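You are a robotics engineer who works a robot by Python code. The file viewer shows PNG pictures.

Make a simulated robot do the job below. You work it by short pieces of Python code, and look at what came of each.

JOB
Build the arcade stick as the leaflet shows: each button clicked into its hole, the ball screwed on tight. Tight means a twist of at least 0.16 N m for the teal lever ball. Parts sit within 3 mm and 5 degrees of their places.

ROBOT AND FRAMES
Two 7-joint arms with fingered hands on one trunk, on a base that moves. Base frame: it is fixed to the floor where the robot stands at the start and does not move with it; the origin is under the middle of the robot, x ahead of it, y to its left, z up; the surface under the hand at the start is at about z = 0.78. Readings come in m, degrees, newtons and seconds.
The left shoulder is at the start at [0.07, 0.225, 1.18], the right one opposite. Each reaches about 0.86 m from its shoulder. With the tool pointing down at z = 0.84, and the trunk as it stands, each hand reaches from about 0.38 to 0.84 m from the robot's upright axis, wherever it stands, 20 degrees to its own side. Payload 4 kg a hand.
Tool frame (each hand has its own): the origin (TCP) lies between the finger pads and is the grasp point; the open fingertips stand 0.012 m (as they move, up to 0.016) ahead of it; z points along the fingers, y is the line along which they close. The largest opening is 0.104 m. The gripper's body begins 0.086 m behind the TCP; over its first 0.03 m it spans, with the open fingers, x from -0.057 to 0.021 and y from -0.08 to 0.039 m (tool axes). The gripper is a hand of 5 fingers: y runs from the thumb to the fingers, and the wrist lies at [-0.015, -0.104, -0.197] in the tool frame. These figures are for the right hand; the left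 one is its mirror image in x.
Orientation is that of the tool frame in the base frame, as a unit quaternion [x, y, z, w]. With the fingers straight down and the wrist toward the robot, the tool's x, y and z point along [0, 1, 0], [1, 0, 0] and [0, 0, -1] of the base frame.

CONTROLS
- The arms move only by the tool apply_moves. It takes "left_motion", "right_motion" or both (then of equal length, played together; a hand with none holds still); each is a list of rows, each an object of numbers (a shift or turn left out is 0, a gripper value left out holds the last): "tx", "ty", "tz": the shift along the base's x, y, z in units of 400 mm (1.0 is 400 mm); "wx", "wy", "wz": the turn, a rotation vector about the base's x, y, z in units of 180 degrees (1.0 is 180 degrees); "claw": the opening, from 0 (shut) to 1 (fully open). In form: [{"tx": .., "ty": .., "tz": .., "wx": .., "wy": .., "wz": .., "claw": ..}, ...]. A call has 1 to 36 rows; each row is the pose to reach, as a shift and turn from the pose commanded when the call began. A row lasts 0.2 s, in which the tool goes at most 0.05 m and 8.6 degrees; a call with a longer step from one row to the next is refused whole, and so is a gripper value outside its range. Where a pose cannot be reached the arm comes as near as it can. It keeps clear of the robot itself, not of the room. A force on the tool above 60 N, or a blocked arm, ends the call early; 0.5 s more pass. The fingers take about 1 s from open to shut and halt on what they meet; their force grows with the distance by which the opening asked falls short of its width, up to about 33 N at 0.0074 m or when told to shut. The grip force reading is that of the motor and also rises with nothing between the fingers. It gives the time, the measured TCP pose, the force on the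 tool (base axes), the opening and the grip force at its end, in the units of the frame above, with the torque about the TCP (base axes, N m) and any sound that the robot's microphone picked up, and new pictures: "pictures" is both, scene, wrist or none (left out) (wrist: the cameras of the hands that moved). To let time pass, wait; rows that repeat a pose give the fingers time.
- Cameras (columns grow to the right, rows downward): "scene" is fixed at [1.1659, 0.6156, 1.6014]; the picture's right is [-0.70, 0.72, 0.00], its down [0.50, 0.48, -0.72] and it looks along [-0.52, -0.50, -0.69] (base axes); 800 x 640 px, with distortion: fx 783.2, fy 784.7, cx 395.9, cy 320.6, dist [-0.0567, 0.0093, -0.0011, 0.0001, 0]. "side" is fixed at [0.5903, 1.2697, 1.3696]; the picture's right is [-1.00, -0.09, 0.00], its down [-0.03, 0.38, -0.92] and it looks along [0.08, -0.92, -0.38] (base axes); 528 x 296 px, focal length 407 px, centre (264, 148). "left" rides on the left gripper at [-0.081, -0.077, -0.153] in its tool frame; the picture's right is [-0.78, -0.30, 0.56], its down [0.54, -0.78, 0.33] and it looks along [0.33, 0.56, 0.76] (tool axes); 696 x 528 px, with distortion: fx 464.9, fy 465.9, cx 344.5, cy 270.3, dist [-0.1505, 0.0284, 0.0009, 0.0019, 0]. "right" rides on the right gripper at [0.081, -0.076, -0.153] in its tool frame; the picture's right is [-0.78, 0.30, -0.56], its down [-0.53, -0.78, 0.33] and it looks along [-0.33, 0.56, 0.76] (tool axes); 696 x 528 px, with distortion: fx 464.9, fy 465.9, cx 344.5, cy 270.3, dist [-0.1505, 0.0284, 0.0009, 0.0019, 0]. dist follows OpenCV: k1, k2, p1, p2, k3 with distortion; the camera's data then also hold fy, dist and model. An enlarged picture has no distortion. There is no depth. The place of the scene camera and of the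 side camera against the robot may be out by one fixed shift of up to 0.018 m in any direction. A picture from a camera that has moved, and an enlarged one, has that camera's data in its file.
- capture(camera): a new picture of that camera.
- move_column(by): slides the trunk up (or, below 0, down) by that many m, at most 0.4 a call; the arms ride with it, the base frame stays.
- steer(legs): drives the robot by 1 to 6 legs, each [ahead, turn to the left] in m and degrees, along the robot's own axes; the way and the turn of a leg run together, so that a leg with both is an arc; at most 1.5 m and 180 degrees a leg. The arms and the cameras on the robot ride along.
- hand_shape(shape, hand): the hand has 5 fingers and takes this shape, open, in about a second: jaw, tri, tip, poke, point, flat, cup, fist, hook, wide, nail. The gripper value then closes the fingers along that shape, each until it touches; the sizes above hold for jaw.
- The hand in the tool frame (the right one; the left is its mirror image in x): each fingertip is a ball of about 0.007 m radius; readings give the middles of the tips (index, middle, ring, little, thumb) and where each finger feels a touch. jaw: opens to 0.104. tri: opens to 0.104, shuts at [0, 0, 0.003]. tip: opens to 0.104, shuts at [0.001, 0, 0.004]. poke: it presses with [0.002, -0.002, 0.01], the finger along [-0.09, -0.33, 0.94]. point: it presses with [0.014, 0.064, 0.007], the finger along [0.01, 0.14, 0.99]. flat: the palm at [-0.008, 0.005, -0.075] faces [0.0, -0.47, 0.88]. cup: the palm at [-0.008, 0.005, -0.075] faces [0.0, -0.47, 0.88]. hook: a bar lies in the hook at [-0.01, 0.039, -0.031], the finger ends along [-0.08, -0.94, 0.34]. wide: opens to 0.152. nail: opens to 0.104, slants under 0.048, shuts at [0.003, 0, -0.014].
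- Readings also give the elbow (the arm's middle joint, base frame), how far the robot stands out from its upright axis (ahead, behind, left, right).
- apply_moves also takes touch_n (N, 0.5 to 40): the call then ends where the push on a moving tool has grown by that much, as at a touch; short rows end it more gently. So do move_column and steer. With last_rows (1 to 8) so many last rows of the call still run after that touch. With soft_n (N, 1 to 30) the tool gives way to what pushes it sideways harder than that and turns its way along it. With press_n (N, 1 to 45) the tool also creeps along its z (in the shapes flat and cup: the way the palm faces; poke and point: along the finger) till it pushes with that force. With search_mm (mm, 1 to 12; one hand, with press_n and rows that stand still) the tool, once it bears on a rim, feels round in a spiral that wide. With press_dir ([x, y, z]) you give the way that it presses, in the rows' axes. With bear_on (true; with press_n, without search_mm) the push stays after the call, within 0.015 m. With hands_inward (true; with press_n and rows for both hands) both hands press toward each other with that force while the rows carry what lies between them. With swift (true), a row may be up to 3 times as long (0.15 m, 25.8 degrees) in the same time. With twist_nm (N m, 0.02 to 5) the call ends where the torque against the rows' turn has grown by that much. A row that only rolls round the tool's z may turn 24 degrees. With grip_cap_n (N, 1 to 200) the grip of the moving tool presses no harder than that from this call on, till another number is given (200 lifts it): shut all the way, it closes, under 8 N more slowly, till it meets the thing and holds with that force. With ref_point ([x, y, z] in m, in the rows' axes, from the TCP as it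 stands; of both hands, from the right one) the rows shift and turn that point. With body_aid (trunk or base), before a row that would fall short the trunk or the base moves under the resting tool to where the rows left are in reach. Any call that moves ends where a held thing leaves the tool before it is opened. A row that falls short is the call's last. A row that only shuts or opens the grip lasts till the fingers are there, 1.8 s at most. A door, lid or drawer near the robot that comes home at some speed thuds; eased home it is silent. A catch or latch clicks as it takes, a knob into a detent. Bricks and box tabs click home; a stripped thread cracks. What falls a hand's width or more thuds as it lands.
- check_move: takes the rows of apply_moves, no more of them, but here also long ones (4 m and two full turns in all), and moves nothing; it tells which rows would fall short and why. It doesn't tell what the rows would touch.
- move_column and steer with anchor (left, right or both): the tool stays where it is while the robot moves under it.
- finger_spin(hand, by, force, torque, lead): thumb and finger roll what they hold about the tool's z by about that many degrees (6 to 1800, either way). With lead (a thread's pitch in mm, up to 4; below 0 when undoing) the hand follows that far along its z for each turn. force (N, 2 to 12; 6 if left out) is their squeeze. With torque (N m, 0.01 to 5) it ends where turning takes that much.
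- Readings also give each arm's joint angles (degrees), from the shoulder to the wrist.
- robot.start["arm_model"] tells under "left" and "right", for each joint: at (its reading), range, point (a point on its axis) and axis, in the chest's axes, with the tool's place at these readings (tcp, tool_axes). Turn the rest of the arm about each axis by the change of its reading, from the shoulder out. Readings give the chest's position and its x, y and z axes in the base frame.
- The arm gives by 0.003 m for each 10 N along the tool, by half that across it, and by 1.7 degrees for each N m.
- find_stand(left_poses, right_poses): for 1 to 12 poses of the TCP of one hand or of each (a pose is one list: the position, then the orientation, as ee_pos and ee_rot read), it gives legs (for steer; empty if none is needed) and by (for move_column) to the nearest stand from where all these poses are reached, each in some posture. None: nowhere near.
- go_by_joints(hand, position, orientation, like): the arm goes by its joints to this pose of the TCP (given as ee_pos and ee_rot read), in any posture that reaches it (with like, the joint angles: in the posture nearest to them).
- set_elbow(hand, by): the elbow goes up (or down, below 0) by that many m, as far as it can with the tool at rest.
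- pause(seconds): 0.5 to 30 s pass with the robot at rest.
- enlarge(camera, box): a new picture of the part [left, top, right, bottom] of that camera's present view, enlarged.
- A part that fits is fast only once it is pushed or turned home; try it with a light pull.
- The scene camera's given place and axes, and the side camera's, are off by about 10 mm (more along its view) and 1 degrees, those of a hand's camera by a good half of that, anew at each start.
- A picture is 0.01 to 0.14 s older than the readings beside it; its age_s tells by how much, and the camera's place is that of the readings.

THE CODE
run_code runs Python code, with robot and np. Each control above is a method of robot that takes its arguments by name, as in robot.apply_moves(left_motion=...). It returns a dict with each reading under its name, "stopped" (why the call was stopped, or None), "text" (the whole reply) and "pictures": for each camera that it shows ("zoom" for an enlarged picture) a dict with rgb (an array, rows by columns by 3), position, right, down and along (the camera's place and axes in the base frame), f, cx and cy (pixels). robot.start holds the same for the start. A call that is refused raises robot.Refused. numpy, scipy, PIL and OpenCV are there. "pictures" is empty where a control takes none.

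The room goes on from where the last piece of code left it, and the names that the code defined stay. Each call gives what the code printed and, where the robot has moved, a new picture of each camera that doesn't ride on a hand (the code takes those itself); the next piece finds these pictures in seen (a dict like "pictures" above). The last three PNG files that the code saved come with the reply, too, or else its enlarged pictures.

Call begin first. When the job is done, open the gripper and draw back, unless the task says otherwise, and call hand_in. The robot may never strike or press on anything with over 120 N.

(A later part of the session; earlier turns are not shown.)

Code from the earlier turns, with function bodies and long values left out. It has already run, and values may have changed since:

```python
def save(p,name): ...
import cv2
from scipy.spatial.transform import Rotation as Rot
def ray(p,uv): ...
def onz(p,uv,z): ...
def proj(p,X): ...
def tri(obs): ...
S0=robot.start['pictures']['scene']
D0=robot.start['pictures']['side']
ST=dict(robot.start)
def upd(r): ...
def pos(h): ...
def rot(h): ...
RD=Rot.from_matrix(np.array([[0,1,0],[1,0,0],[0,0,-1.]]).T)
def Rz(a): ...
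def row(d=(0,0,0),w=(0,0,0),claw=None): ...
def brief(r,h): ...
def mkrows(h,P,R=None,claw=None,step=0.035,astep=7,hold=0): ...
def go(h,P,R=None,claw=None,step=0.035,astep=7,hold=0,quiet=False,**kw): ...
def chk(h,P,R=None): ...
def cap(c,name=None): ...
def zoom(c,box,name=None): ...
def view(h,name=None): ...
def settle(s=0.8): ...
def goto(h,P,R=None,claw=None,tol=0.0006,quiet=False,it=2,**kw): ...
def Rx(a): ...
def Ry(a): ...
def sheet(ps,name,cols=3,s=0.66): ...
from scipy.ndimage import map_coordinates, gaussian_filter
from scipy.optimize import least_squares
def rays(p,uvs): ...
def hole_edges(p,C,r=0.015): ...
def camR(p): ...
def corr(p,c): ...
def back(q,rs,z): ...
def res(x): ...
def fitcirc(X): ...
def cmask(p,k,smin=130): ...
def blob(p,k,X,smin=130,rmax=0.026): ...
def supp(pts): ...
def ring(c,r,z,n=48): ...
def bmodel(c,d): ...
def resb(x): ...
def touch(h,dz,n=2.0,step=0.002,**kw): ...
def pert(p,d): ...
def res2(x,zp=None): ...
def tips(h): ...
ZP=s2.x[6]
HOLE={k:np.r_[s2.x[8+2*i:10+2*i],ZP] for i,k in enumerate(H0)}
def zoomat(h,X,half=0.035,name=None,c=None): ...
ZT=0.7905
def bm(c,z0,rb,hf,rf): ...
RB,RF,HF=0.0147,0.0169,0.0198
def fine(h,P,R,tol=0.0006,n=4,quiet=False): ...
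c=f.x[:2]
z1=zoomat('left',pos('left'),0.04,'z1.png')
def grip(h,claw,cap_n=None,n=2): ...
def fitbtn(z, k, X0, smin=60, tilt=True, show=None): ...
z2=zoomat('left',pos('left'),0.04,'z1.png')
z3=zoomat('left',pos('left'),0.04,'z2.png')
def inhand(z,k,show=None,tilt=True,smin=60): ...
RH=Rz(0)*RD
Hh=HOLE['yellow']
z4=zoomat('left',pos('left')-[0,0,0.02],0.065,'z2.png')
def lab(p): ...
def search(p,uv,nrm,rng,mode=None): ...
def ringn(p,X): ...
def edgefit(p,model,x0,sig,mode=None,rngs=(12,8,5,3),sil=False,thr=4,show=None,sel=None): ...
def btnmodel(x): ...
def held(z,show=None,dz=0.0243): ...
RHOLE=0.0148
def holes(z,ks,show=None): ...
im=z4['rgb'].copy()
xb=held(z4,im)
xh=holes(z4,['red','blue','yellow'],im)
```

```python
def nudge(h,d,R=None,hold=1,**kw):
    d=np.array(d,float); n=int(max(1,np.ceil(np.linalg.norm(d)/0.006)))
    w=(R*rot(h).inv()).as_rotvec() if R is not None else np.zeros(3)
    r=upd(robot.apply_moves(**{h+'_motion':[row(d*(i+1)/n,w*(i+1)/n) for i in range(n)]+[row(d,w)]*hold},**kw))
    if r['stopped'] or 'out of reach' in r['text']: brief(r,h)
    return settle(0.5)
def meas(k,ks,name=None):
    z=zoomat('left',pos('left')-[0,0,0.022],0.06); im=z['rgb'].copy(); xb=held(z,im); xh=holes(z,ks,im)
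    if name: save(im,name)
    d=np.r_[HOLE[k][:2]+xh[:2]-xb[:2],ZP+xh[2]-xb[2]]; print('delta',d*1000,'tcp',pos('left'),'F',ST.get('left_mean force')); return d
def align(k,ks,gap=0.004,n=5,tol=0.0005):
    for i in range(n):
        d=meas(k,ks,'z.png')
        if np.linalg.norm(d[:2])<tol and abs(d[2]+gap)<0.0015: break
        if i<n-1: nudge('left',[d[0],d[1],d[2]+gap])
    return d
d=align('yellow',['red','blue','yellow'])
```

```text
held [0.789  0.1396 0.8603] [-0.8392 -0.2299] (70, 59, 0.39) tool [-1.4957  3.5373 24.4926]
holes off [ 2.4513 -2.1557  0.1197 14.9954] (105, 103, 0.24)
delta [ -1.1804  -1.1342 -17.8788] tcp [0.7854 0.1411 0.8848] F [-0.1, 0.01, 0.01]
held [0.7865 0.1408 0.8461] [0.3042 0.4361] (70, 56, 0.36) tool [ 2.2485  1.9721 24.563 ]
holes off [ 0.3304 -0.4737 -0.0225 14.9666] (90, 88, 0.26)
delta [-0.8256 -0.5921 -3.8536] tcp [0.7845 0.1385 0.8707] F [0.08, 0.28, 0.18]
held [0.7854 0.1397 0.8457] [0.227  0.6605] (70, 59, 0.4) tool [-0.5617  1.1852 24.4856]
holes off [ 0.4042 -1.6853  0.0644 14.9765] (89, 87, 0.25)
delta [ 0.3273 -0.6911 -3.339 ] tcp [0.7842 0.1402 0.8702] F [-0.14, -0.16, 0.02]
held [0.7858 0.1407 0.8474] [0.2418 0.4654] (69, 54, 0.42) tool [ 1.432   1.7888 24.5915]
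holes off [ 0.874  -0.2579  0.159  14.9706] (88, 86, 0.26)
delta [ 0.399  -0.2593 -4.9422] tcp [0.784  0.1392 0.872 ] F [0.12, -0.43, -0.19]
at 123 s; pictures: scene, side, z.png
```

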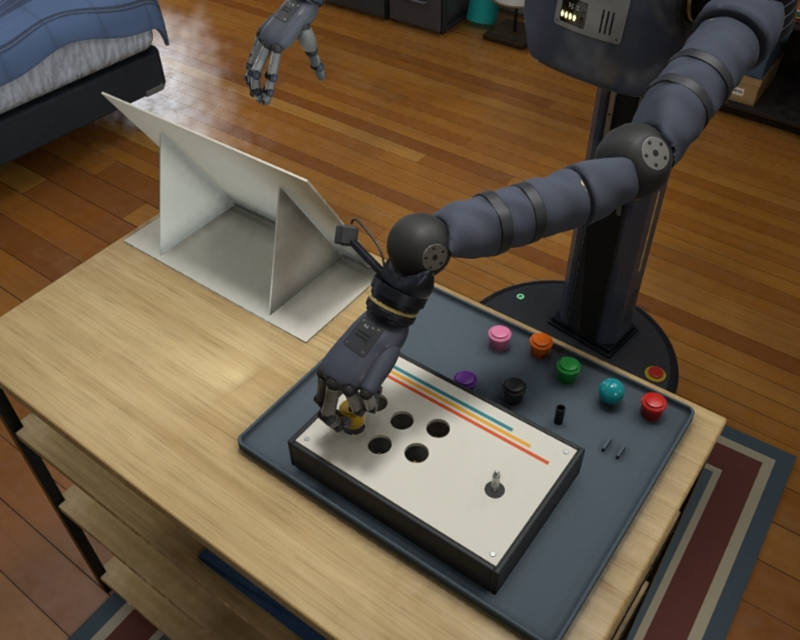

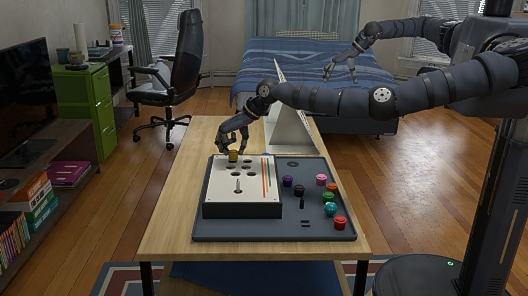

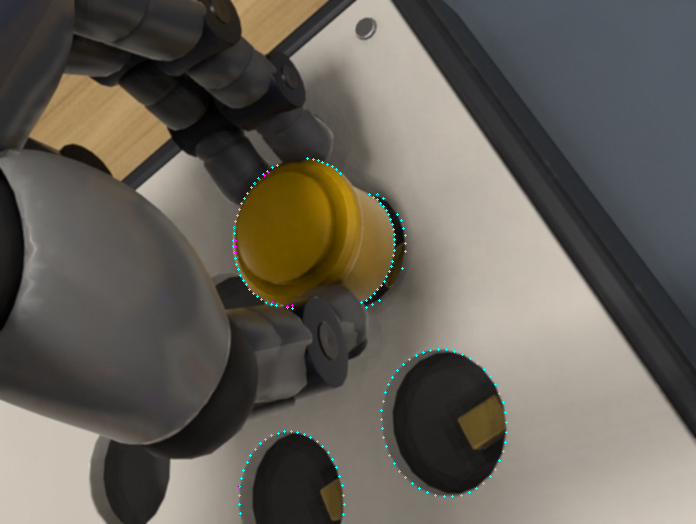

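```python
r=touch('left',-0.014,n=3,step=0.001); r=settle(); brief(r,'left')
z=zoomat('left',pos('left')-[0,0,0.01],0.05,'z.png')
zs=zoom('side',[205,130,275,180],'z2.png')
```

```text
left t 126.4 stop: stopped in row 14 (left hand): the force on the tool changed by as much as was asked; the commanded pose now lies on the row's line, as far along as the tool got pos [0.7836, 0.1376, 0.8632] rot [0.706, 0.708, 0.001, 0.0] F [0.0, -0.5, -0.2] M [0.01, 0.01, -0.01] w 0.0253 g 7.6
    left_touch: [[-0.0063, 0.0141, 0.0036], [0.0076, 0.0157, 0.0026], -, -, [-0.0001, -0.0162, 0.0028]] | left joints allow a turn about the tool's z of: [20.0, -30.0] | stopped in row 14 (left hand): the force on the tool changed by as much as was asked; the commanded pose now lies on the row's line, as far along as the tool got
left t 127.2 stop: None pos [0.7839, 0.1382, 0.8623] rot [0.706, 0.708, 0.001, 0.0] F [-1.1, 0.2, 0.1] M [0.01, 0.0, 0.02] w 0.025 g 6.0
    left_mean force: [0.28, 0.07, 0.06] | left_touch: [[-0.0056, 0.0137, 0.0041], [0.006, 0.0148, 0.0026], -, -, [-0.0005, -0.0152, 0.002]] | right_mean force: [0.04, 0.25, 0.01]
at 127 s; pictures: scene, side, z.png, z2.png
```

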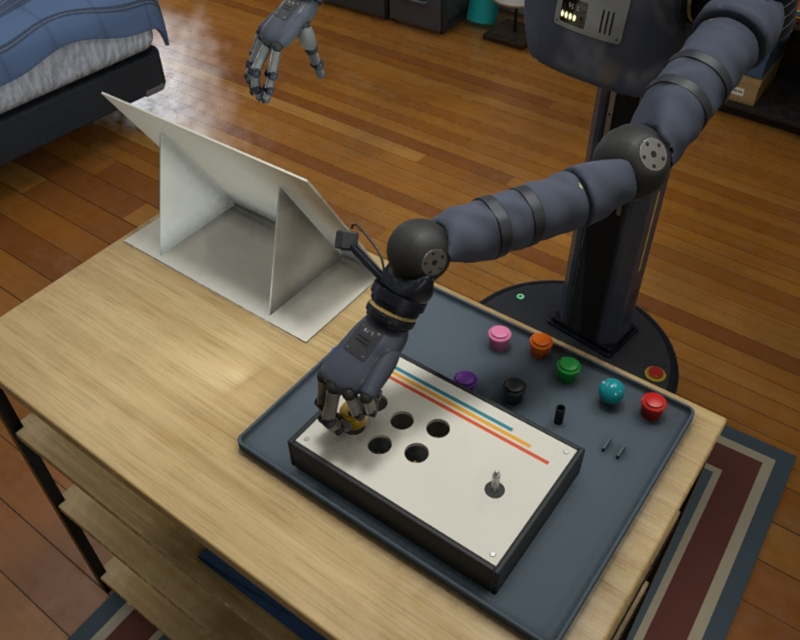

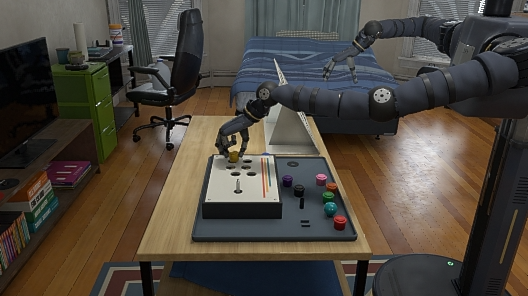

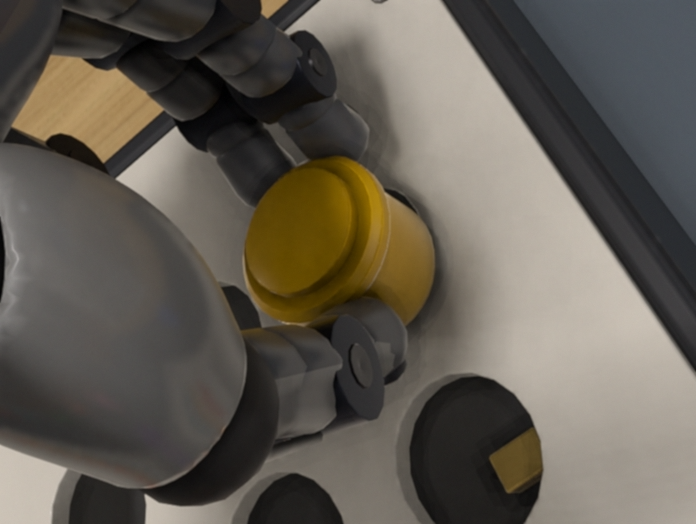

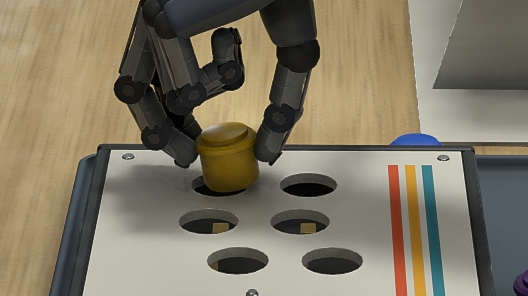

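```python
def camfit(z,ks,sig=(0.002,0.002,0.002,0.004,0.004,0.004),rngs=(12,8,5,3),show=None,x0=None):
    # move the world rigidly about the hole centroid instead of the camera; return corrected camera
    C=np.mean([HOLE[k] for k in ks],0)
    def mod(x):
        R=Rot.from_rotvec(x[3:]); return [R.apply(ring(HOLE[k][:2],0.015,ZP,48)-C)+C+x[:3] for k in ks]
    x,info=edgefit(z,mod,np.zeros(6) if x0 is None else x0,sig,mode='bright_out',show=show,rngs=rngs)
    R=Rot.from_rotvec(x[3:]).inv(); q=dict(z)
    q['position']=R.apply(np.array(z['position'])-C-x[:3])+C
    for a in('right','down','along'): q[a]=R.apply(np.array(z[a]))
    print('camfit',x[:3]*1000,np.degrees(x[3:]),info); return q,x
print(proj(zs,np.array([HOLE[k] for k in HOLE])).round())
zc=zoom('scene',[310,370,430,470],'z3.png'); print(proj(zc,np.array([HOLE[k] for k in HOLE])).round())
z=zoomat('left',pos('left')-[0,0,0.022],0.07); im=z['rgb'].copy()
q,_=camfit(z,['red','blue','green'],show=im)
x,info=edgefit(q,btnmodel,np.r_[HOLE['yellow']+[-0.004,0,-0.002],0,0.15],[0.003,0.003,0.002,0.1,0.1],mode='chroma',sil=True,show=im)
print((x[:3]-HOLE['yellow'])*1000,np.degrees(x[3:]),info); save(im,'z.png')
```

```text
[[247. 271.]
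 [218. 233.]
 [229. 197.]
 [341. 270.]
 [308. 232.]
 [316. 196.]]
[[574. 531.]
 [339. 473.]
 [175. 349.]
 [717. 376.]
 [486. 320.]
 [324. 204.]]
camfit [ 1.0981 -0.9791  0.5297] [0.0764 0.023  0.1116] (123, 122, 0.24)
[-3.9481 -0.1714 -1.5446] [1.3942 7.6497] (70, 50, 0.55)
at 127 s; pictures: z3.png, z.png
```

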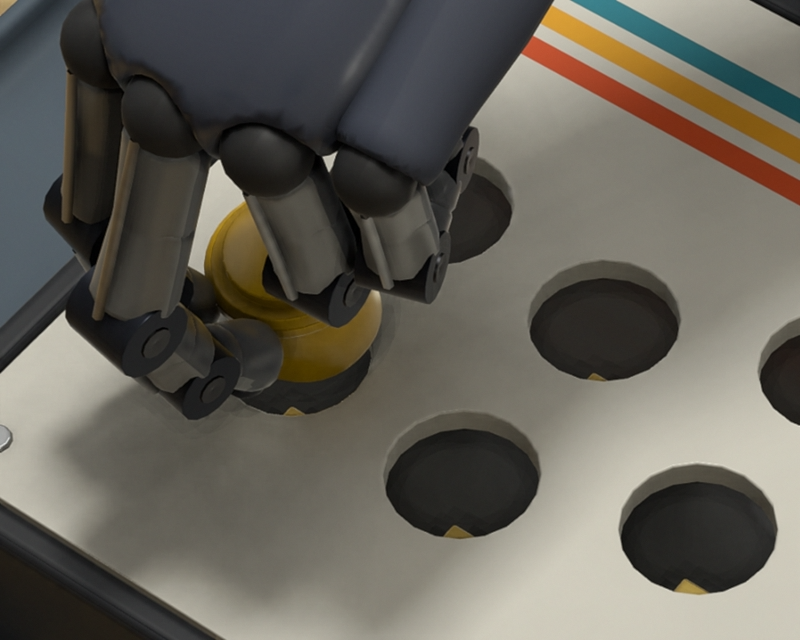

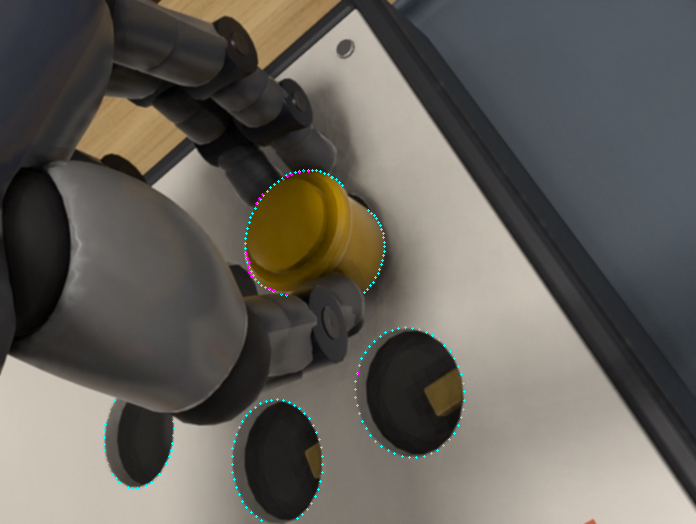

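```python
def aim(z,X,uv):
    # shift camera so that X projects at uv
    o,d=ray(z,uv); t=np.dot(X-o,d); q=dict(z); q['position']=X-d*t; return q
ALL=list(HOLE)
zs2=aim(zs,HOLE['orange'],(332,260))
im=zs['rgb'].copy(); qs,_=camfit(zs2,['green','purple','orange','blue','red'],sig=(0.01,0.01,0.01,0.02,0.02,0.02),rngs=(8,5,3,2),show=im); save(im,'z2.png')
SIDE={a:np.array(qs[a]) for a in('position','right','down','along')}; print(SIDE)
zc2=aim(zc,HOLE['purple'],(462,475))
im=zc['rgb'].copy(); qc,_=camfit(zc2,['green','purple','blue'],sig=(0.01,0.01,0.01,0.02,0.02,0.02),rngs=(12,8,5,3,2),show=im); save(im,'z3.png')
SCENE={a:np.array(qc[a]) for a in('position','right','down','along')}; print(SCENE)
def zfix(cam,X,half):
    C=SIDE if cam=='side' else SCENE; base=dict(D0 if cam=='side' else S0); base.update(C)
    uv=proj(base,X)[0]; H,W=base['rgb'].shape[:2]; R=max(half*base['f']/np.dot(X-base['position'],base['along']),H/12)
    z=zoom(cam,[max(0,uv[0]-R*W/H),max(0,uv[1]-R),min(W,uv[0]+R*W/H),min(H,uv[1]+R)]); z.update(C); return z
def multifit(ps,model,x0,sig,mode='chroma',rngs=(10,6,4,3),sil=True,thr=4,shows=None,sels=None):
    x=np.array(x0,float); x0=x.copy(); sig=np.array(sig,float)
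    for rng in rngs:
        D=[]
        for i,p in enumerate(ps):
            UN=[ringn(p,X) for X in model(x)]; uv=np.vstack([u for u,n in UN]); nr=np.vstack([n for u,n in UN]); keep=np.ones(len(uv),bool)
            if sil:
                hull=cv2.convexHull(uv.astype(np.float32)); keep=np.array([abs(cv2.pointPolygonTest(hull,(float(a),float(b)),True))<0.3 for a,b in uv])
            if sels and sels[i] is not None: keep&=sels[i](uv,nr)
            d,st,ok=search(p,uv,nr,rng,mode); keep&=ok&(st>thr); D.append((p,keep,uv+nr*d[:,None],nr))
        def rr(x):
            M=np.vstack(model(x)); return [np.sum((proj(p,M)[k]-t[k])*n[k],1) for p,k,t,n in D]
        cs=max(0.7,rng/5)
        def fun(x):
            e=np.concatenate(rr(x)); return np.r_[np.sign(e)*cs*np.sqrt(np.log1p((e/cs)**2))/1.2,(x-x0)/sig]
        x=least_squares(fun,x,x_scale=sig).x
    es=rr(x); info=[(len(e),int((abs(e)<1).sum())) for e in es]
    if shows is not None:
        for (p,k,t,n),e,im in zip(D,es,shows):
            for a in proj(p,np.vstack(model(x)))[k]: cv2.circle(im,(int(round(a[0])),int(round(a[1]))),0,(0,255,255),-1)
            for a in t[k][abs(e)>1]: cv2.circle(im,(int(round(a[0])),int(round(a[1]))),0,(255,0,255),-1)
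    return x,info
nudge('left',[0.002,0,0.007])
def meas(k,ks,x0=None,name='z.png',free=False):
    z=zoomat('left',pos('left')-[0,0,0.022],0.065); im=z['rgb'].copy()
    q,xc=camfit(z,ks,show=im)
    s_=zfix('side',HOLE[k]+[0,0,0.005],0.03); im2=s_['rgb'].copy()
    if x0 is None: x0=np.r_[z['tcp']+z['R'].apply([0,0.001,0.0243]),0,0]
    x,info=multifit([q,s_],btnmodel,x0,[0.003,0.003,0.003,0.1,0.1],shows=[im,im2])
    d=HOLE[k]-x[:3]; print('delta',d*1000,'tilt',np.degrees(x[3:]),info,'tcp',pos('left'),'F',ST.get('left_mean force'))
    sheet([im,cv2.resize(im2,None,fx=1.7,fy=1.7)],name,cols=2,s=1); return d,x
d,x=meas('yellow',['red','blue','green'],np.r_[HOLE['yellow']+[-0.002,0,0.005],0,0.1])
```

```text
camfit [-1.5912 13.4031  7.1435] [-0.2503 -1.0312 -0.1866] (240, 240, 0.25)
{'position': array([0.5935, 1.2552, 1.3656]), 'right': array([-0.9954, -0.0933,  0.0175]), 'down': array([-0.0524,  0.3872, -0.9205]), 'along': array([ 0.079 , -0.9172, -0.3903])}
camfit [-2.5746 -2.764  -3.9119] [0.7108 1.1115 0.3866] (144, 142, 0.27)
{'position': array([1.1725, 0.6084, 1.609 ]), 'right': array([-0.692 ,  0.7214, -0.0224]), 'down': array([ 0.5145,  0.4713, -0.7164]), 'along': array([-0.5063, -0.5074, -0.6974])}
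camfit [ 1.0888 -2.2572 -0.2354] [0.0891 0.0088 0.0731] (114, 114, 0.25)
delta [ 1.4355  1.1299 -7.7377] tilt [ 4.9355 -1.3955] [(64, 49), (47, 26)] tcp [0.7865 0.1378 0.87  ] F [-0.16, 0.22, -0.5]
at 128 s; pictures: scene, side, z2.png, z3.png, z.png
```

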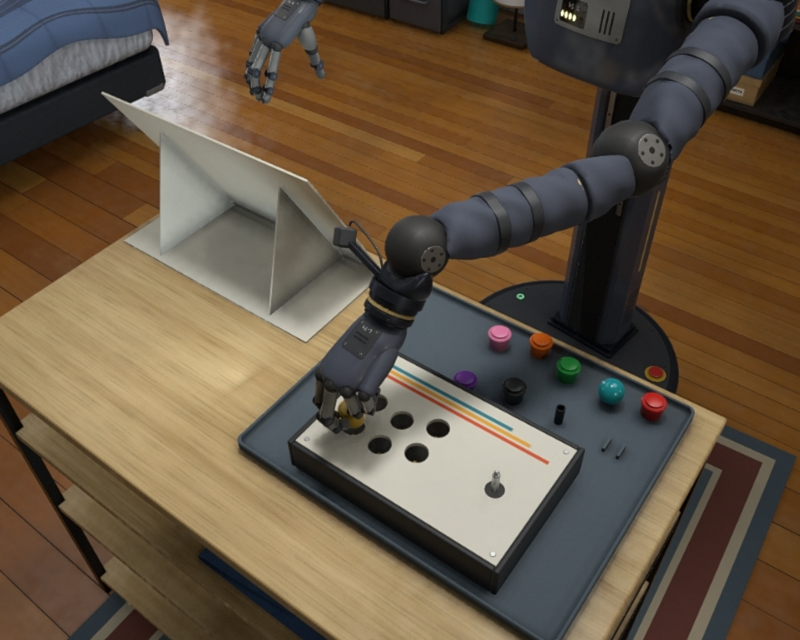

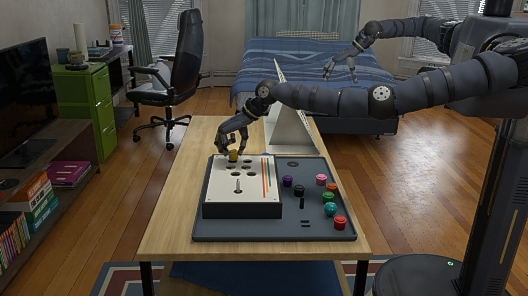

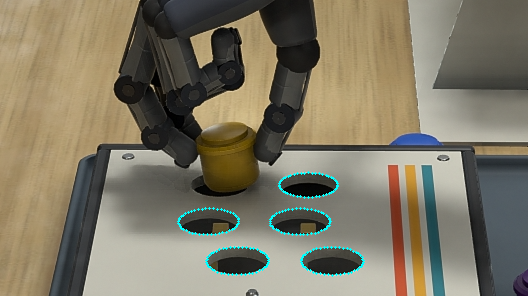

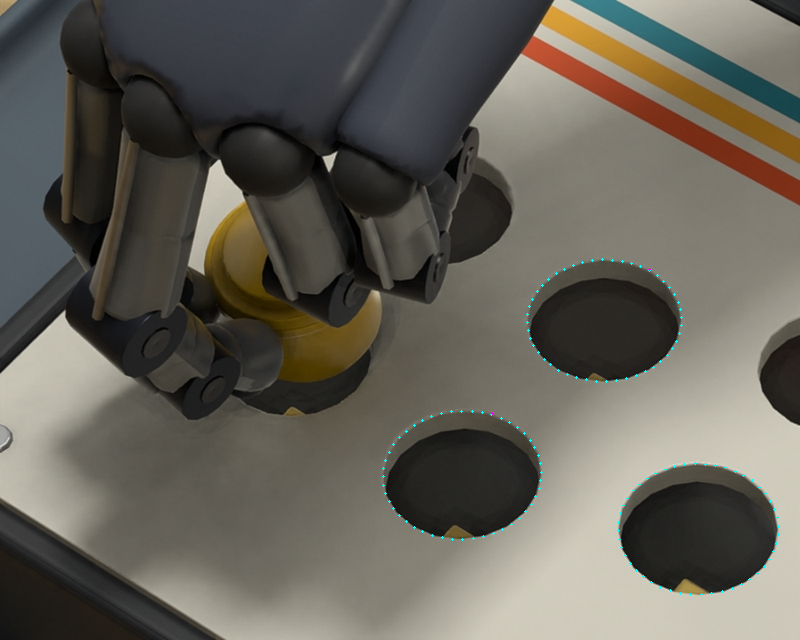

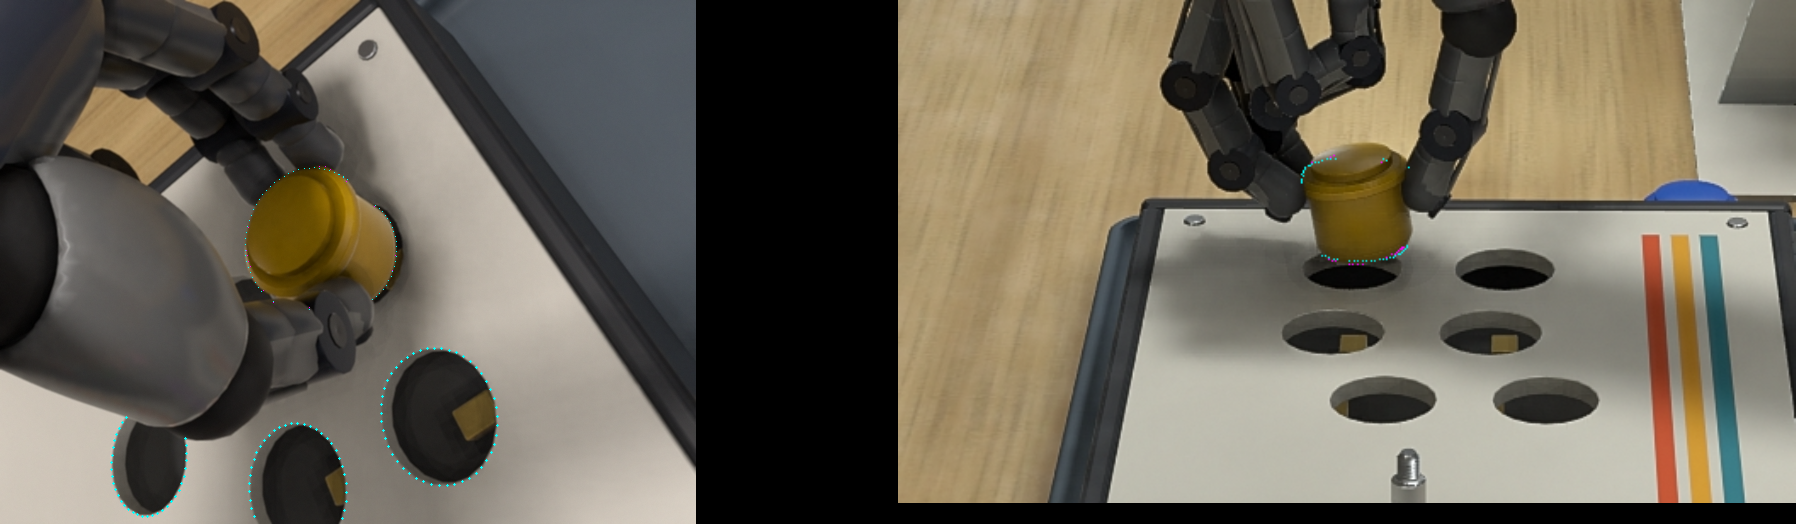

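```python
def outline(p,parts,step=3.0):
    # parts: list of Nx3 convex point sets. returns list of (part,i,j,t), normals
    hs=[];out=[];nr=[];U=[proj(p,X) for X in parts]
    for u in U: hs.append(cv2.convexHull(u.astype(np.float32),returnPoints=False)[:,0])
    off=np.cumsum([0]+[len(X) for X in parts])
    for k,(u,h) in enumerate(zip(U,hs)):
        c=u.mean(0); acc=0
        for i,j in zip(h,np.roll(h,-1)):
            L=np.linalg.norm(u[j]-u[i])
            if L<1e-6: continue
            n=np.array([u[j][1]-u[i][1],u[i][0]-u[j][0]])/L
            if n@(u[i]-c)<0:n=-n
            while acc<L:
                t=acc/L; a=u[i]*(1-t)+u[j]*t; acc+=step
                if all(cv2.pointPolygonTest(U[m][hs[m]].astype(np.float32),(float(a[0]),float(a[1])),True)<-0.7 for m in range(len(U)) if m!=k):
                    out.append((off[k]+i,off[k]+j,t)); nr.append(n)
            acc-=L
    o=np.array(out); return o[:,0].astype(int),o[:,1].astype(int),o[:,2:3],np.array(nr)
def silfit(ps,model,x0,sig,rngs=(8,6,4,3,2.5),thr=5,shows=None,mode=None,masks=None):
    x=np.array(x0,float); x0=x.copy(); sig=np.array(sig,float)
    for rng in rngs:
        D=[]
        for ii,p in enumerate(ps):
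            parts=model(x); i,j,t,nr=outline(p,parts); M=np.vstack(parts); uv=proj(p,M[i]*(1-t)+M[j]*t)
            d,st,ok=search(p,uv,nr,rng,mode); k=ok&(st>thr)
            if masks and masks[ii] is not None: k&=masks[ii](uv)
            D.append((p,i[k],j[k],t[k],(uv+nr*d[:,None])[k],nr[k]))
        def rr(x):
            M=np.vstack(model(x)); return [np.sum((proj(p,M[i]*(1-t)+M[j]*t)-tg)*n,1) for p,i,j,t,tg,n in D]
        cs=max(0.6,rng/4)
        def fun(x):
            e=np.concatenate(rr(x)); return np.r_[np.sign(e)*cs*np.sqrt(np.log1p((e/cs)**2))/1.2,(x-x0)/sig]
        x=least_squares(fun,x,x_scale=sig).x
    es=rr(x); info=[(len(e),int((abs(e)<0.8).sum())) for e in es]
    if shows is not None:
        for n_,((p,i,j,t,tg,n),e) in enumerate(zip(D,es)):
            M=np.vstack(model(x)); uv=proj(p,M[i]*(1-t)+M[j]*t); c=proj(p,M).mean(0); R=np.abs(proj(p,M)-c).max()*1.7; sc=260/R
            A=np.array([[sc,0,260-sc*c[0]],[0,sc,260-sc*c[1]]]); im=cv2.warpAffine(p['rgb'],A,(520,520),flags=cv2.INTER_CUBIC)
            for a,ee in zip(uv@A[:,:2].T+A[:,2],e): cv2.circle(im,(int(round(a[0])),int(round(a[1]))),1,(0,255,255) if abs(ee)<0.8 else (255,0,255),-1)
            shows.append(im)
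    return x,info
DIM=np.array([0.0146,0.0168,0.020,0.0222,0.0123,0.0262])
def btnparts(x,D=None):
    rb,rf,h1,h2,rc,h3=DIM if D is None else D
    R=Rot.from_rotvec([x[3],x[4],0]); rg=lambda r,h:ring([0,0],r,h,64)
    P=[np.r_[rg(rb-0.0004,0),rg(rb,0.0006),rg(rb,h1)],np.r_[rg(rf,h1),rg(rf,h2),rg(rf-0.001,h2+0.001)],np.r_[rg(rc,h2),rg(rc,h3),rg(rc*0.6,h3+0.0014)]]
    return [R.apply(X)+x[:3] for X in P]
z=zoomat('left',pos('left')-[0,0,0.022],0.065); q,xc=camfit(z,['red','blue','green']); s_=zfix('side',HOLE['yellow']+[0,0,0.005],0.03); c_=zfix('scene',HOLE['yellow']+[0,0,0.005],0.03)
sh=[]
x,info=silfit([q,s_],lambda x:btnparts(x,x[5:]),np.r_[HOLE['yellow']+[-0.0025,0,0.006],0.02,0.12,DIM],[0.003,0.003,0.003,0.1,0.1]+[0.0004]*6,shows=sh)
print((x[:3]-HOLE['yellow'])*1000,np.degrees(x[3:5]),x[5:]*1000,info); sheet(sh,'z.png',cols=2,s=1)
```

```text
camfit [ 1.0925 -2.2468 -0.2446] [0.0876 0.0169 0.074 ] (114, 114, 0.25)
[-3.7635 -2.5578  8.1116] [-1.3235 10.6748] [14.3578 16.5417 20.0398 22.1603 12.5682 26.5036] [(125, 102), (65, 37)]
at 128 s; pictures: z.png
```

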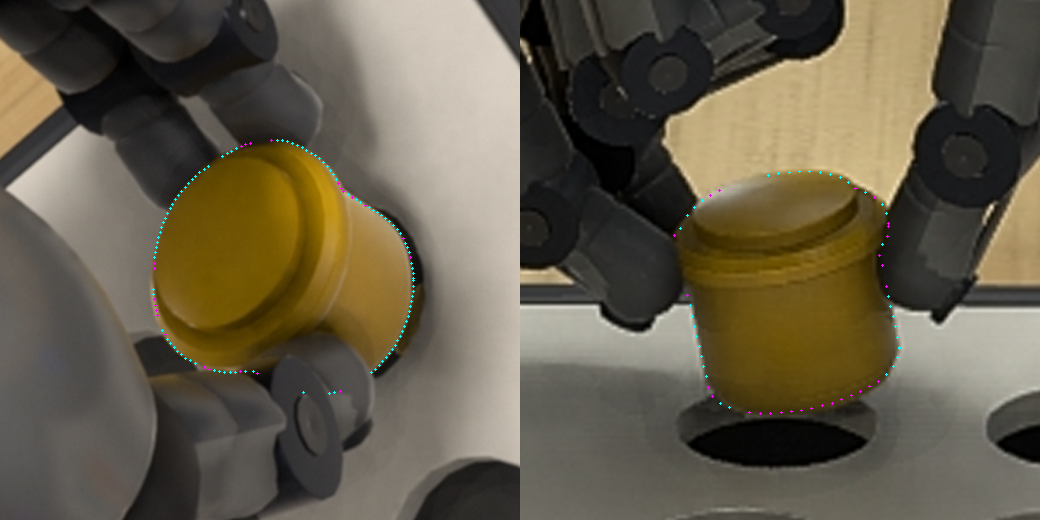

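```python
nudge('left',[0,0,0.008])
go('left',[0.692,0.15,0.878],Ry(-9)*RD,step=0.02); settle()
r=touch('left',-0.02,n=1.5,step=0.001)
r=grip('left',0.047/0.104); 
r=settle()
go('left',[0.692,0.15,0.875],RD); settle()
z=zoomat('left',pos('left')+[0.015,0,-0.022],0.065,'z1.png')
s_=zfix('side',np.array([0.70,0.15,ZP+0.01]),0.03); save(s_,'z2.png')
```

```text
left t 131.2 stop: None pos [0.692, 0.1504, 0.877] rot [0.706, 0.705, 0.054, 0.053] F [-0.6, -0.4, -0.6] M [-0.01, 0.03, -0.03] w 0.025 g 7.4
    left_touch: [[-0.0075, 0.0152, 0.0031], [0.0065, 0.0154, 0.0026], -, -, [0.0009, -0.0163, 0.0015]] | left joints allow a turn about the tool's z of: [100.0, -100.0]
left t 136.2 stop: stopped in row 19 (left hand): the force on the tool changed by as much as was asked; the commanded pose now lies on the row's line, as far along as the tool got pos [0.6916, 0.1486, 0.8648] rot [0.706, 0.705, 0.053, 0.053] F [-0.5, 0.3, -0.7] M [0.01, 0.02, 0.0] w 0.025 g 8.1
    left_touch: [[-0.0072, 0.0151, 0.0025], [0.007, 0.0158, 0.0032], -, -, [-0.0005, -0.0164, 0.0018]] | left joints allow a turn about the tool's z of: [100.0, -100.0] | stopped in row 19 (left hand): the force on the tool changed by as much as was asked; the commanded pose now lies on the row's line, as far along as the tool got
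left t 137.7 stop: None pos [0.6916, 0.1484, 0.8651] rot [0.706, 0.705, 0.053, 0.053] F [0.3, 0.5, -0.1] M [0.01, -0.03, -0.02] w 0.0469 g 0.1
    left_mean force: [0.0, -0.26, 0.15] | right_mean force: [0.16, 0.06, 0.13] | left joints allow a turn about the tool's z of: [100.0, -100.0]
[[-0.0091, 0.0302, 0.0045], [0.0096, 0.0292, 0.0036], [0.025, -0.0066, -0.056], [0.0361, -0.0075, -0.0628], [-0.001, -0.0312, 0.0032]]
left t 139.5 stop: None pos [0.691, 0.1506, 0.8762] rot [0.708, 0.706, 0.003, 0.0] F [0.1, -1.1, -0.1] M [-0.03, 0.0, 0.02] w 0.0469 g 0.0
    left joints allow a turn about the tool's z of: [80.0, -80.0]
at 140 s; pictures: scene, side, z1.png, z2.png
```

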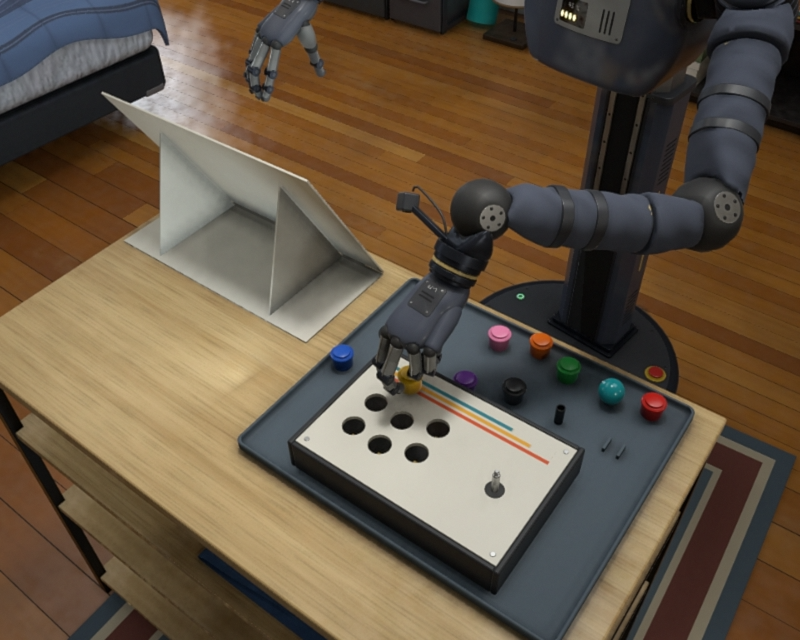

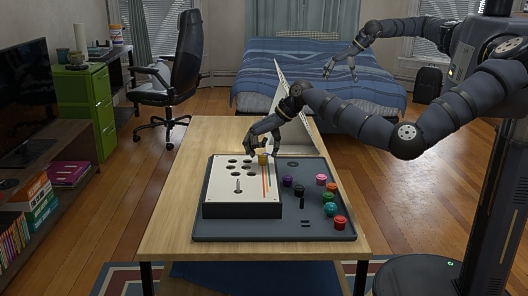

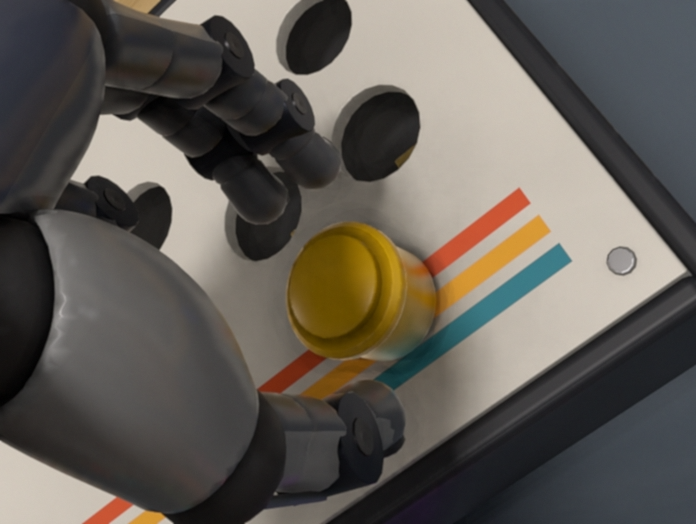

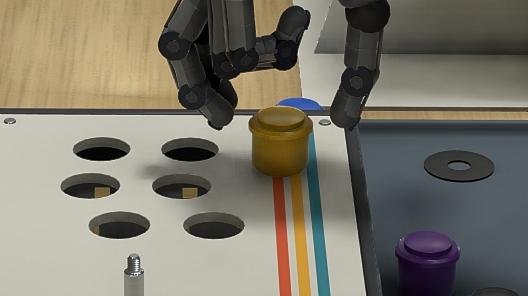

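```python
im=z['rgb'].copy(); q,xc=camfit(z,['red','yellow','blue'],show=im); save(im,'z1.png')
im=s_['rgb'].copy(); qs,_=camfit(s_,ALL,show=im,rngs=(4,3,2),sig=(0.001,0.001,0.001,0.003,0.003,0.003))
c_=zfix('scene',np.array([0.715,0.16,ZP+0.005]),0.06); qc,_=camfit(c_,ALL,rngs=(6,4,3,2),sig=(0.001,0.001,0.001,0.003,0.003,0.003))
for ps in ([q],[qs],[qc],[q,qs,qc]):
    sh=[]
    x,info=silfit(ps,lambda x:btnparts(np.r_[x[:2],ZP,0,0],x[2:]),np.r_[0.692,0.15,DIM],[0.003,0.003]+[0.0005]*6,shows=sh,rngs=(12,8,6,4,3,2.5))
    print(x[:2],x[2:]*1000,info)
sheet(sh,'z.png',cols=3,s=1)
```

```text
camfit [ 0.4836 -1.0743  0.0818] [0.0214 0.0045 0.0342] (111, 109, 0.24)
camfit [-0.0231  0.2063  0.1193] [-0.0328 -0.121  -0.0119] (288, 287, 0.25)
camfit [0.2657 0.0949 0.3176] [-0.1047 -0.097   0.005 ] (253, 248, 0.26)
[0.6931 0.1506] [14.6014 16.5892 19.8592 21.8611 12.3    26.2   ] [(137, 116)]
[0.6924 0.1467] [14.3115 16.5116 20.1344 22.451  12.6898 26.7059] [(72, 49)]
[0.691  0.1483] [14.6493 16.324  20.0209 22.5649 12.3    26.2   ] [(118, 91)]
[0.6918 0.1491] [13.7555 16.2529 20.7087 23.8641 12.9966 27.3803] [(118, 52), (69, 40), (105, 75)]
at 140 s; pictures: z1.png, z.png
```

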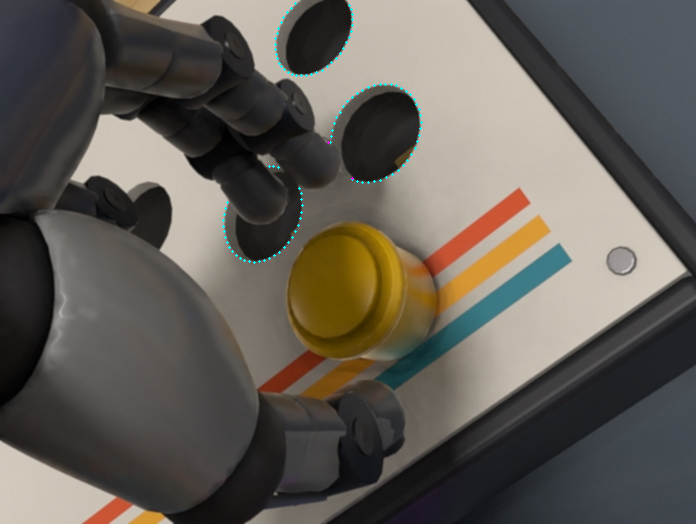

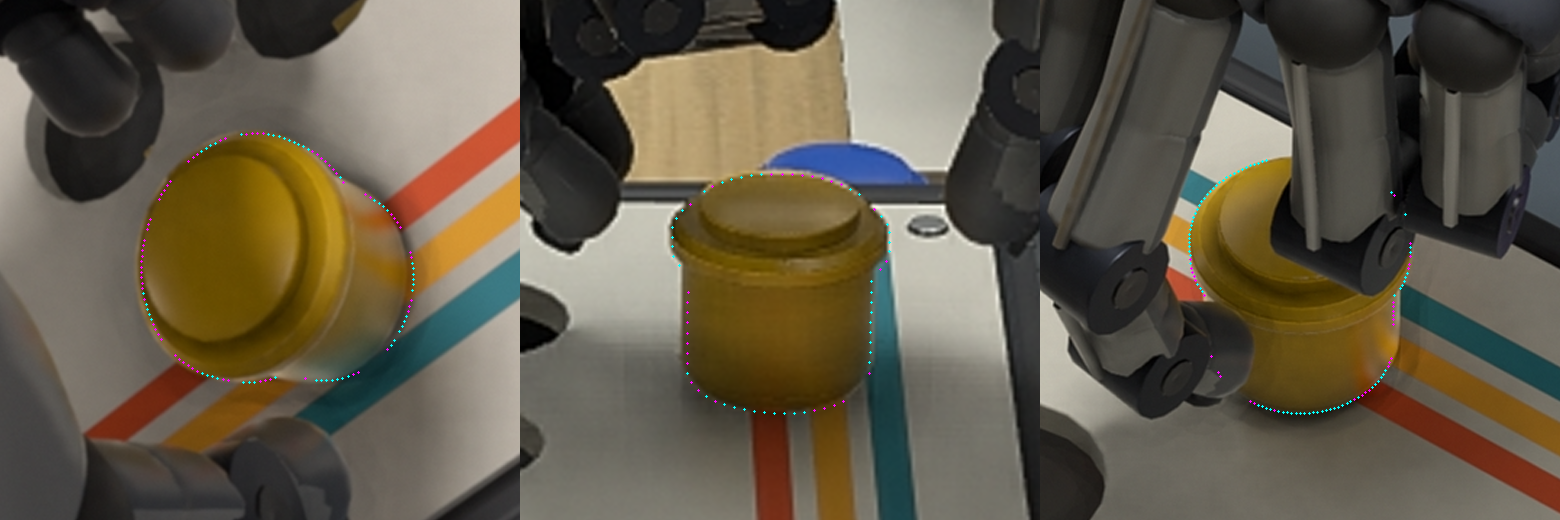

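```python
sh=[]
x,info=silfit([q,qs,qc],lambda x:btnparts(np.r_[x[:3],0,0],x[3:]),np.r_[0.6922,0.1497,ZP+0.0015,DIM],[0.003,0.003,0.002]+[0.0007]*6,shows=sh,rngs=(6,4,3,2.5,2))
print(x[:2],(x[2]-ZP)*1000,x[3:]*1000,info); sheet(sh,'z.png',cols=3,s=1)
xx=x.copy()
for ps in ([q],[q,qs],[q,qs,qc]):
    x,info=silfit(ps,lambda x:btnparts(x,xx[3:]),np.r_[0.691,0.1505,ZP+0.0025,0.02,-0.02],[0.003,0.003,0.003,0.1,0.1]); print((x[:3]-xx[:3])*1000,np.degrees(x[3:]),info)
```

```text
[0.6922 0.1496] 1.8121604607759245 [14.3306 16.3638 19.9869 22.3402 12.5478 26.5627] [(136, 111), (66, 51), (100, 68)]
[ 0.3618  0.3367 -0.638 ] [ 0.4651 -0.5662] [(136, 108)]
[ 0.1253  0.0768 -0.149 ] [ 0.1987 -0.4617] [(136, 108), (71, 49)]
[ 0.0658  0.0124 -0.0651] [ 0.2311 -0.323 ] [(131, 102), (70, 52), (112, 69)]
at 140 s; pictures: z.png
```

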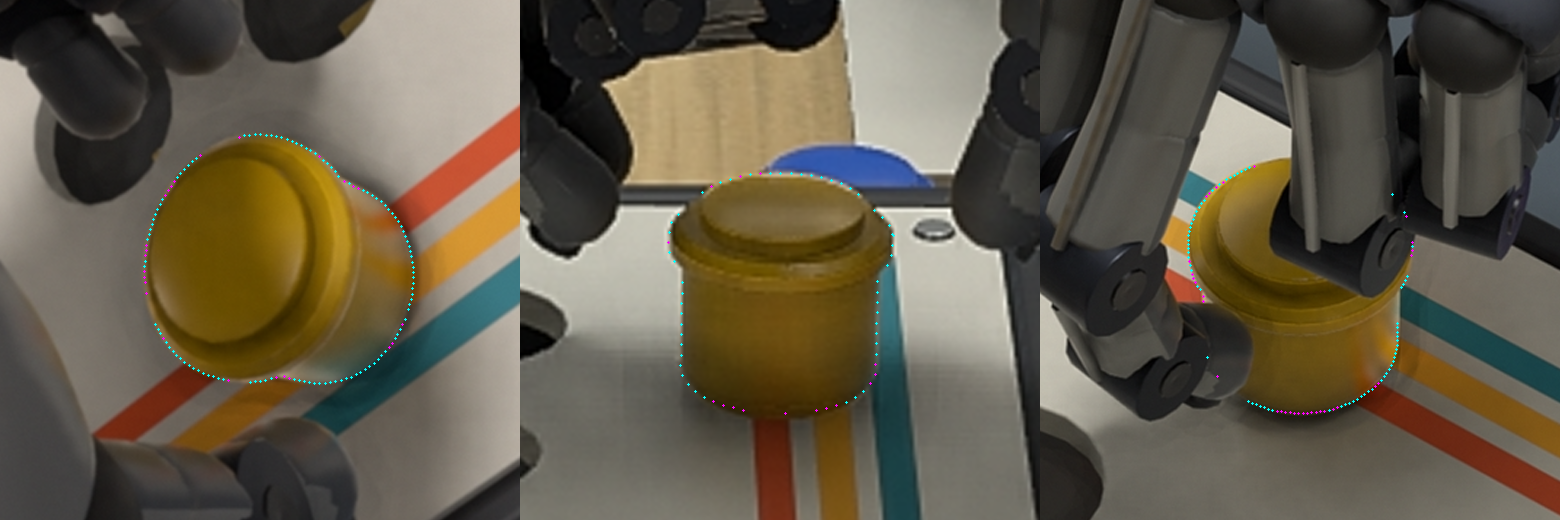

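```python
DIM=xx[3:].copy(); DZ=0.0018
_bp=btnparts
def bparts(x):
    R=Rot.from_rotvec([x[3],x[4],0]); return _bp(np.r_[x[:3]+R.apply([0,0,DZ]),x[3:5]])
HG=0.0272
def meas(k,ks,x0=None,name='z.png',cams=('side',)):
    z=zoomat('left',pos('left')-[0,0,0.022],0.065)
    q,xc=camfit(z,ks); ps=[q]+[zfix(c,HOLE[k]+[0,0,0.005],0.03) for c in cams]
    if x0 is None: x0=np.r_[z['tcp']+z['R'].apply([0,0.0005,HG]),0,0]
    sh=[]; x,info=silfit(ps,bparts,x0,[0.003,0.003,0.003,0.1,0.1],shows=sh,rngs=(12,8,6,4,3,2.5))
    d=HOLE[k]-x[:3]; print('delta',d*1000,'tilt',np.degrees(x[3:]),info,'tcp',pos('left'),'F',ST.get('left_mean force'))
    sheet(sh,name,cols=len(sh),s=1); return d,x
nudge('left',np.array([0.6918,0.1496,ZP+HG])-pos('left'),RD); print(pos('left'))
r=grip('left',0,16,n=3); settle()
nudge('left',[0,0,0.012])
Hh=HOLE['yellow']
go('left',[Hh[0],Hh[1],ZP+HG+0.008],RD,step=0.02); settle()
d,x=meas('yellow',['red','blue','green'])
```

```text
[0.6935 0.149  0.8698]
left t 143.3 stop: None pos [0.6938, 0.1496, 0.874] rot [0.709, 0.706, -0.001, 0.002] F [0.7, -0.3, 5.3] M [-0.04, 0.03, -0.03] w 0.0243 g 5.1
    left_mean force: [-0.16, 0.01, 1.49] | left_touch: [[-0.0063, 0.0143, 0.0063], [0.0058, 0.0164, 0.0089], -, -, [-0.0004, -0.012, 0.0058]] | right_mean force: [-0.2, -0.06, -0.02] | left joints allow a turn about the tool's z of: [80.0, -80.0]
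[[-0.0088, 0.0171, 0.0028], [0.0086, 0.0186, 0.0035], [0.0251, -0.0059, -0.061], [0.0365, -0.0079, -0.0659], [0.0003, -0.0161, 0.0018]]
left t 145.4 stop: stopped in row 3 (left hand): the held thing left the tool; the commanded pose is now the measured one pos [0.6932, 0.1493, 0.8849] rot [0.709, 0.706, -0.002, 0.001] F [-0.7, 0.3, 0.6] M [-0.02, 0.0, 0.02] w 0.0073 g 0.0
    left joints allow a turn about the tool's z of: [80.0, -80.0] | stopped in row 3 (left hand): the held thing left the tool; the commanded pose is now the measured one
left t 147.6 stop: None pos [0.7843, 0.1391, 0.8762] rot [0.706, 0.708, -0.001, 0.0] F [0.0, 0.0, 0.7] M [0.01, 0.0, 0.02] w 0.0 g 16.2
    left joints allow a turn about the tool's z of: [30.0, -30.0]
camfit [ 1.4266 -0.7876  1.1194] [ 0.0634 -0.0064  0.0312] (132, 130, 0.24)
delta [ 3.517   5.0496 -9.421 ] tilt [-3.1511 -7.8618] [(64, 53), (21, 9)] tcp [0.7841 0.139  0.8758] F [0.15, 0.08, 0.12]
at 148 s; pictures: scene, side, z.png
```

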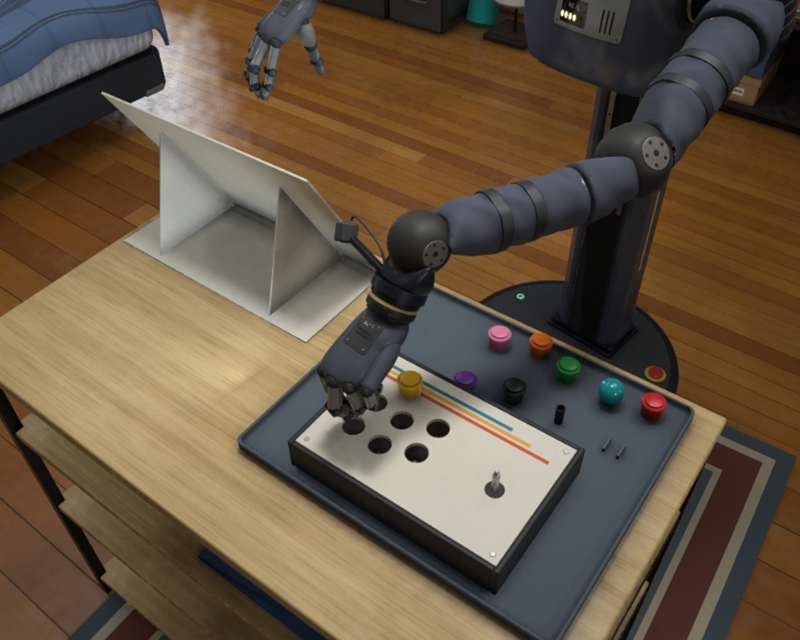

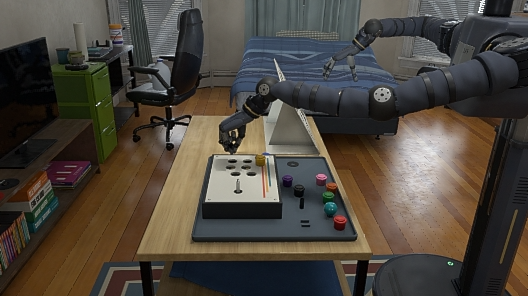

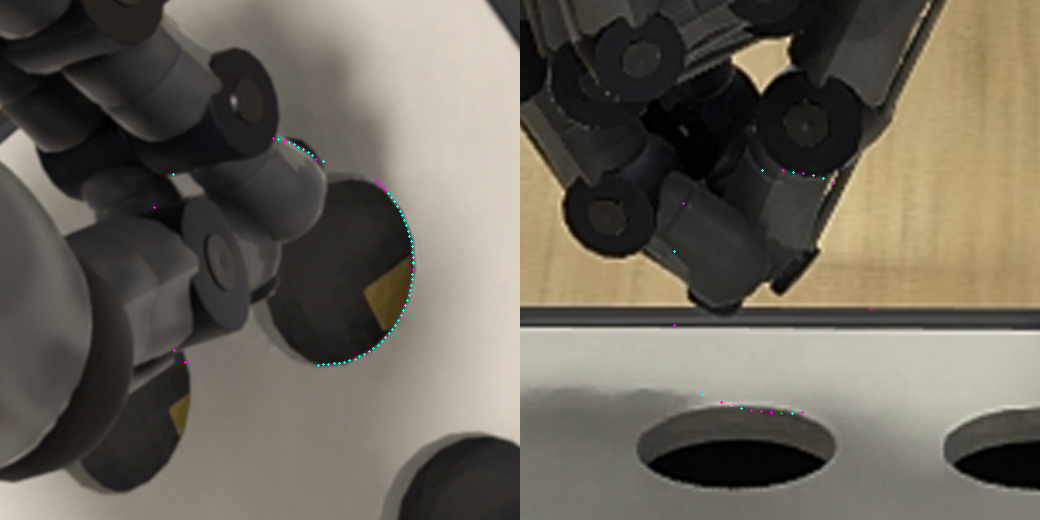

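```python
HG=0.0243
go('left',[0.76,0.145,0.91],RD,claw=0.047/0.104,quiet=True)
go('left',[0.694,0.153,0.905],RD,quiet=True); settle()
z=zoomat('left',np.array([0.71,0.15,ZP+0.01]),0.07); q,xc=camfit(z,['red','yellow','blue'])
s_=zfix('side',np.array([0.70,0.15,ZP+0.01]),0.03)
sh=[]; x,info=silfit([q,s_],lambda x:bparts(np.r_[x,ZP,0,0]),[0.694,0.153],[0.005,0.005],shows=sh,rngs=(20,12,8,6,4,3)); print(x,info); sheet(sh,'z.png',cols=2,s=1)
```

```text
camfit [ 0.1205 -2.3322 -0.36  ] [ 0.0498  0.0407 -0.0018] (138, 135, 0.24)
[0.6992 0.1553] [(130, 97), (72, 51)]
at 151 s; pictures: scene, side, z.png
```

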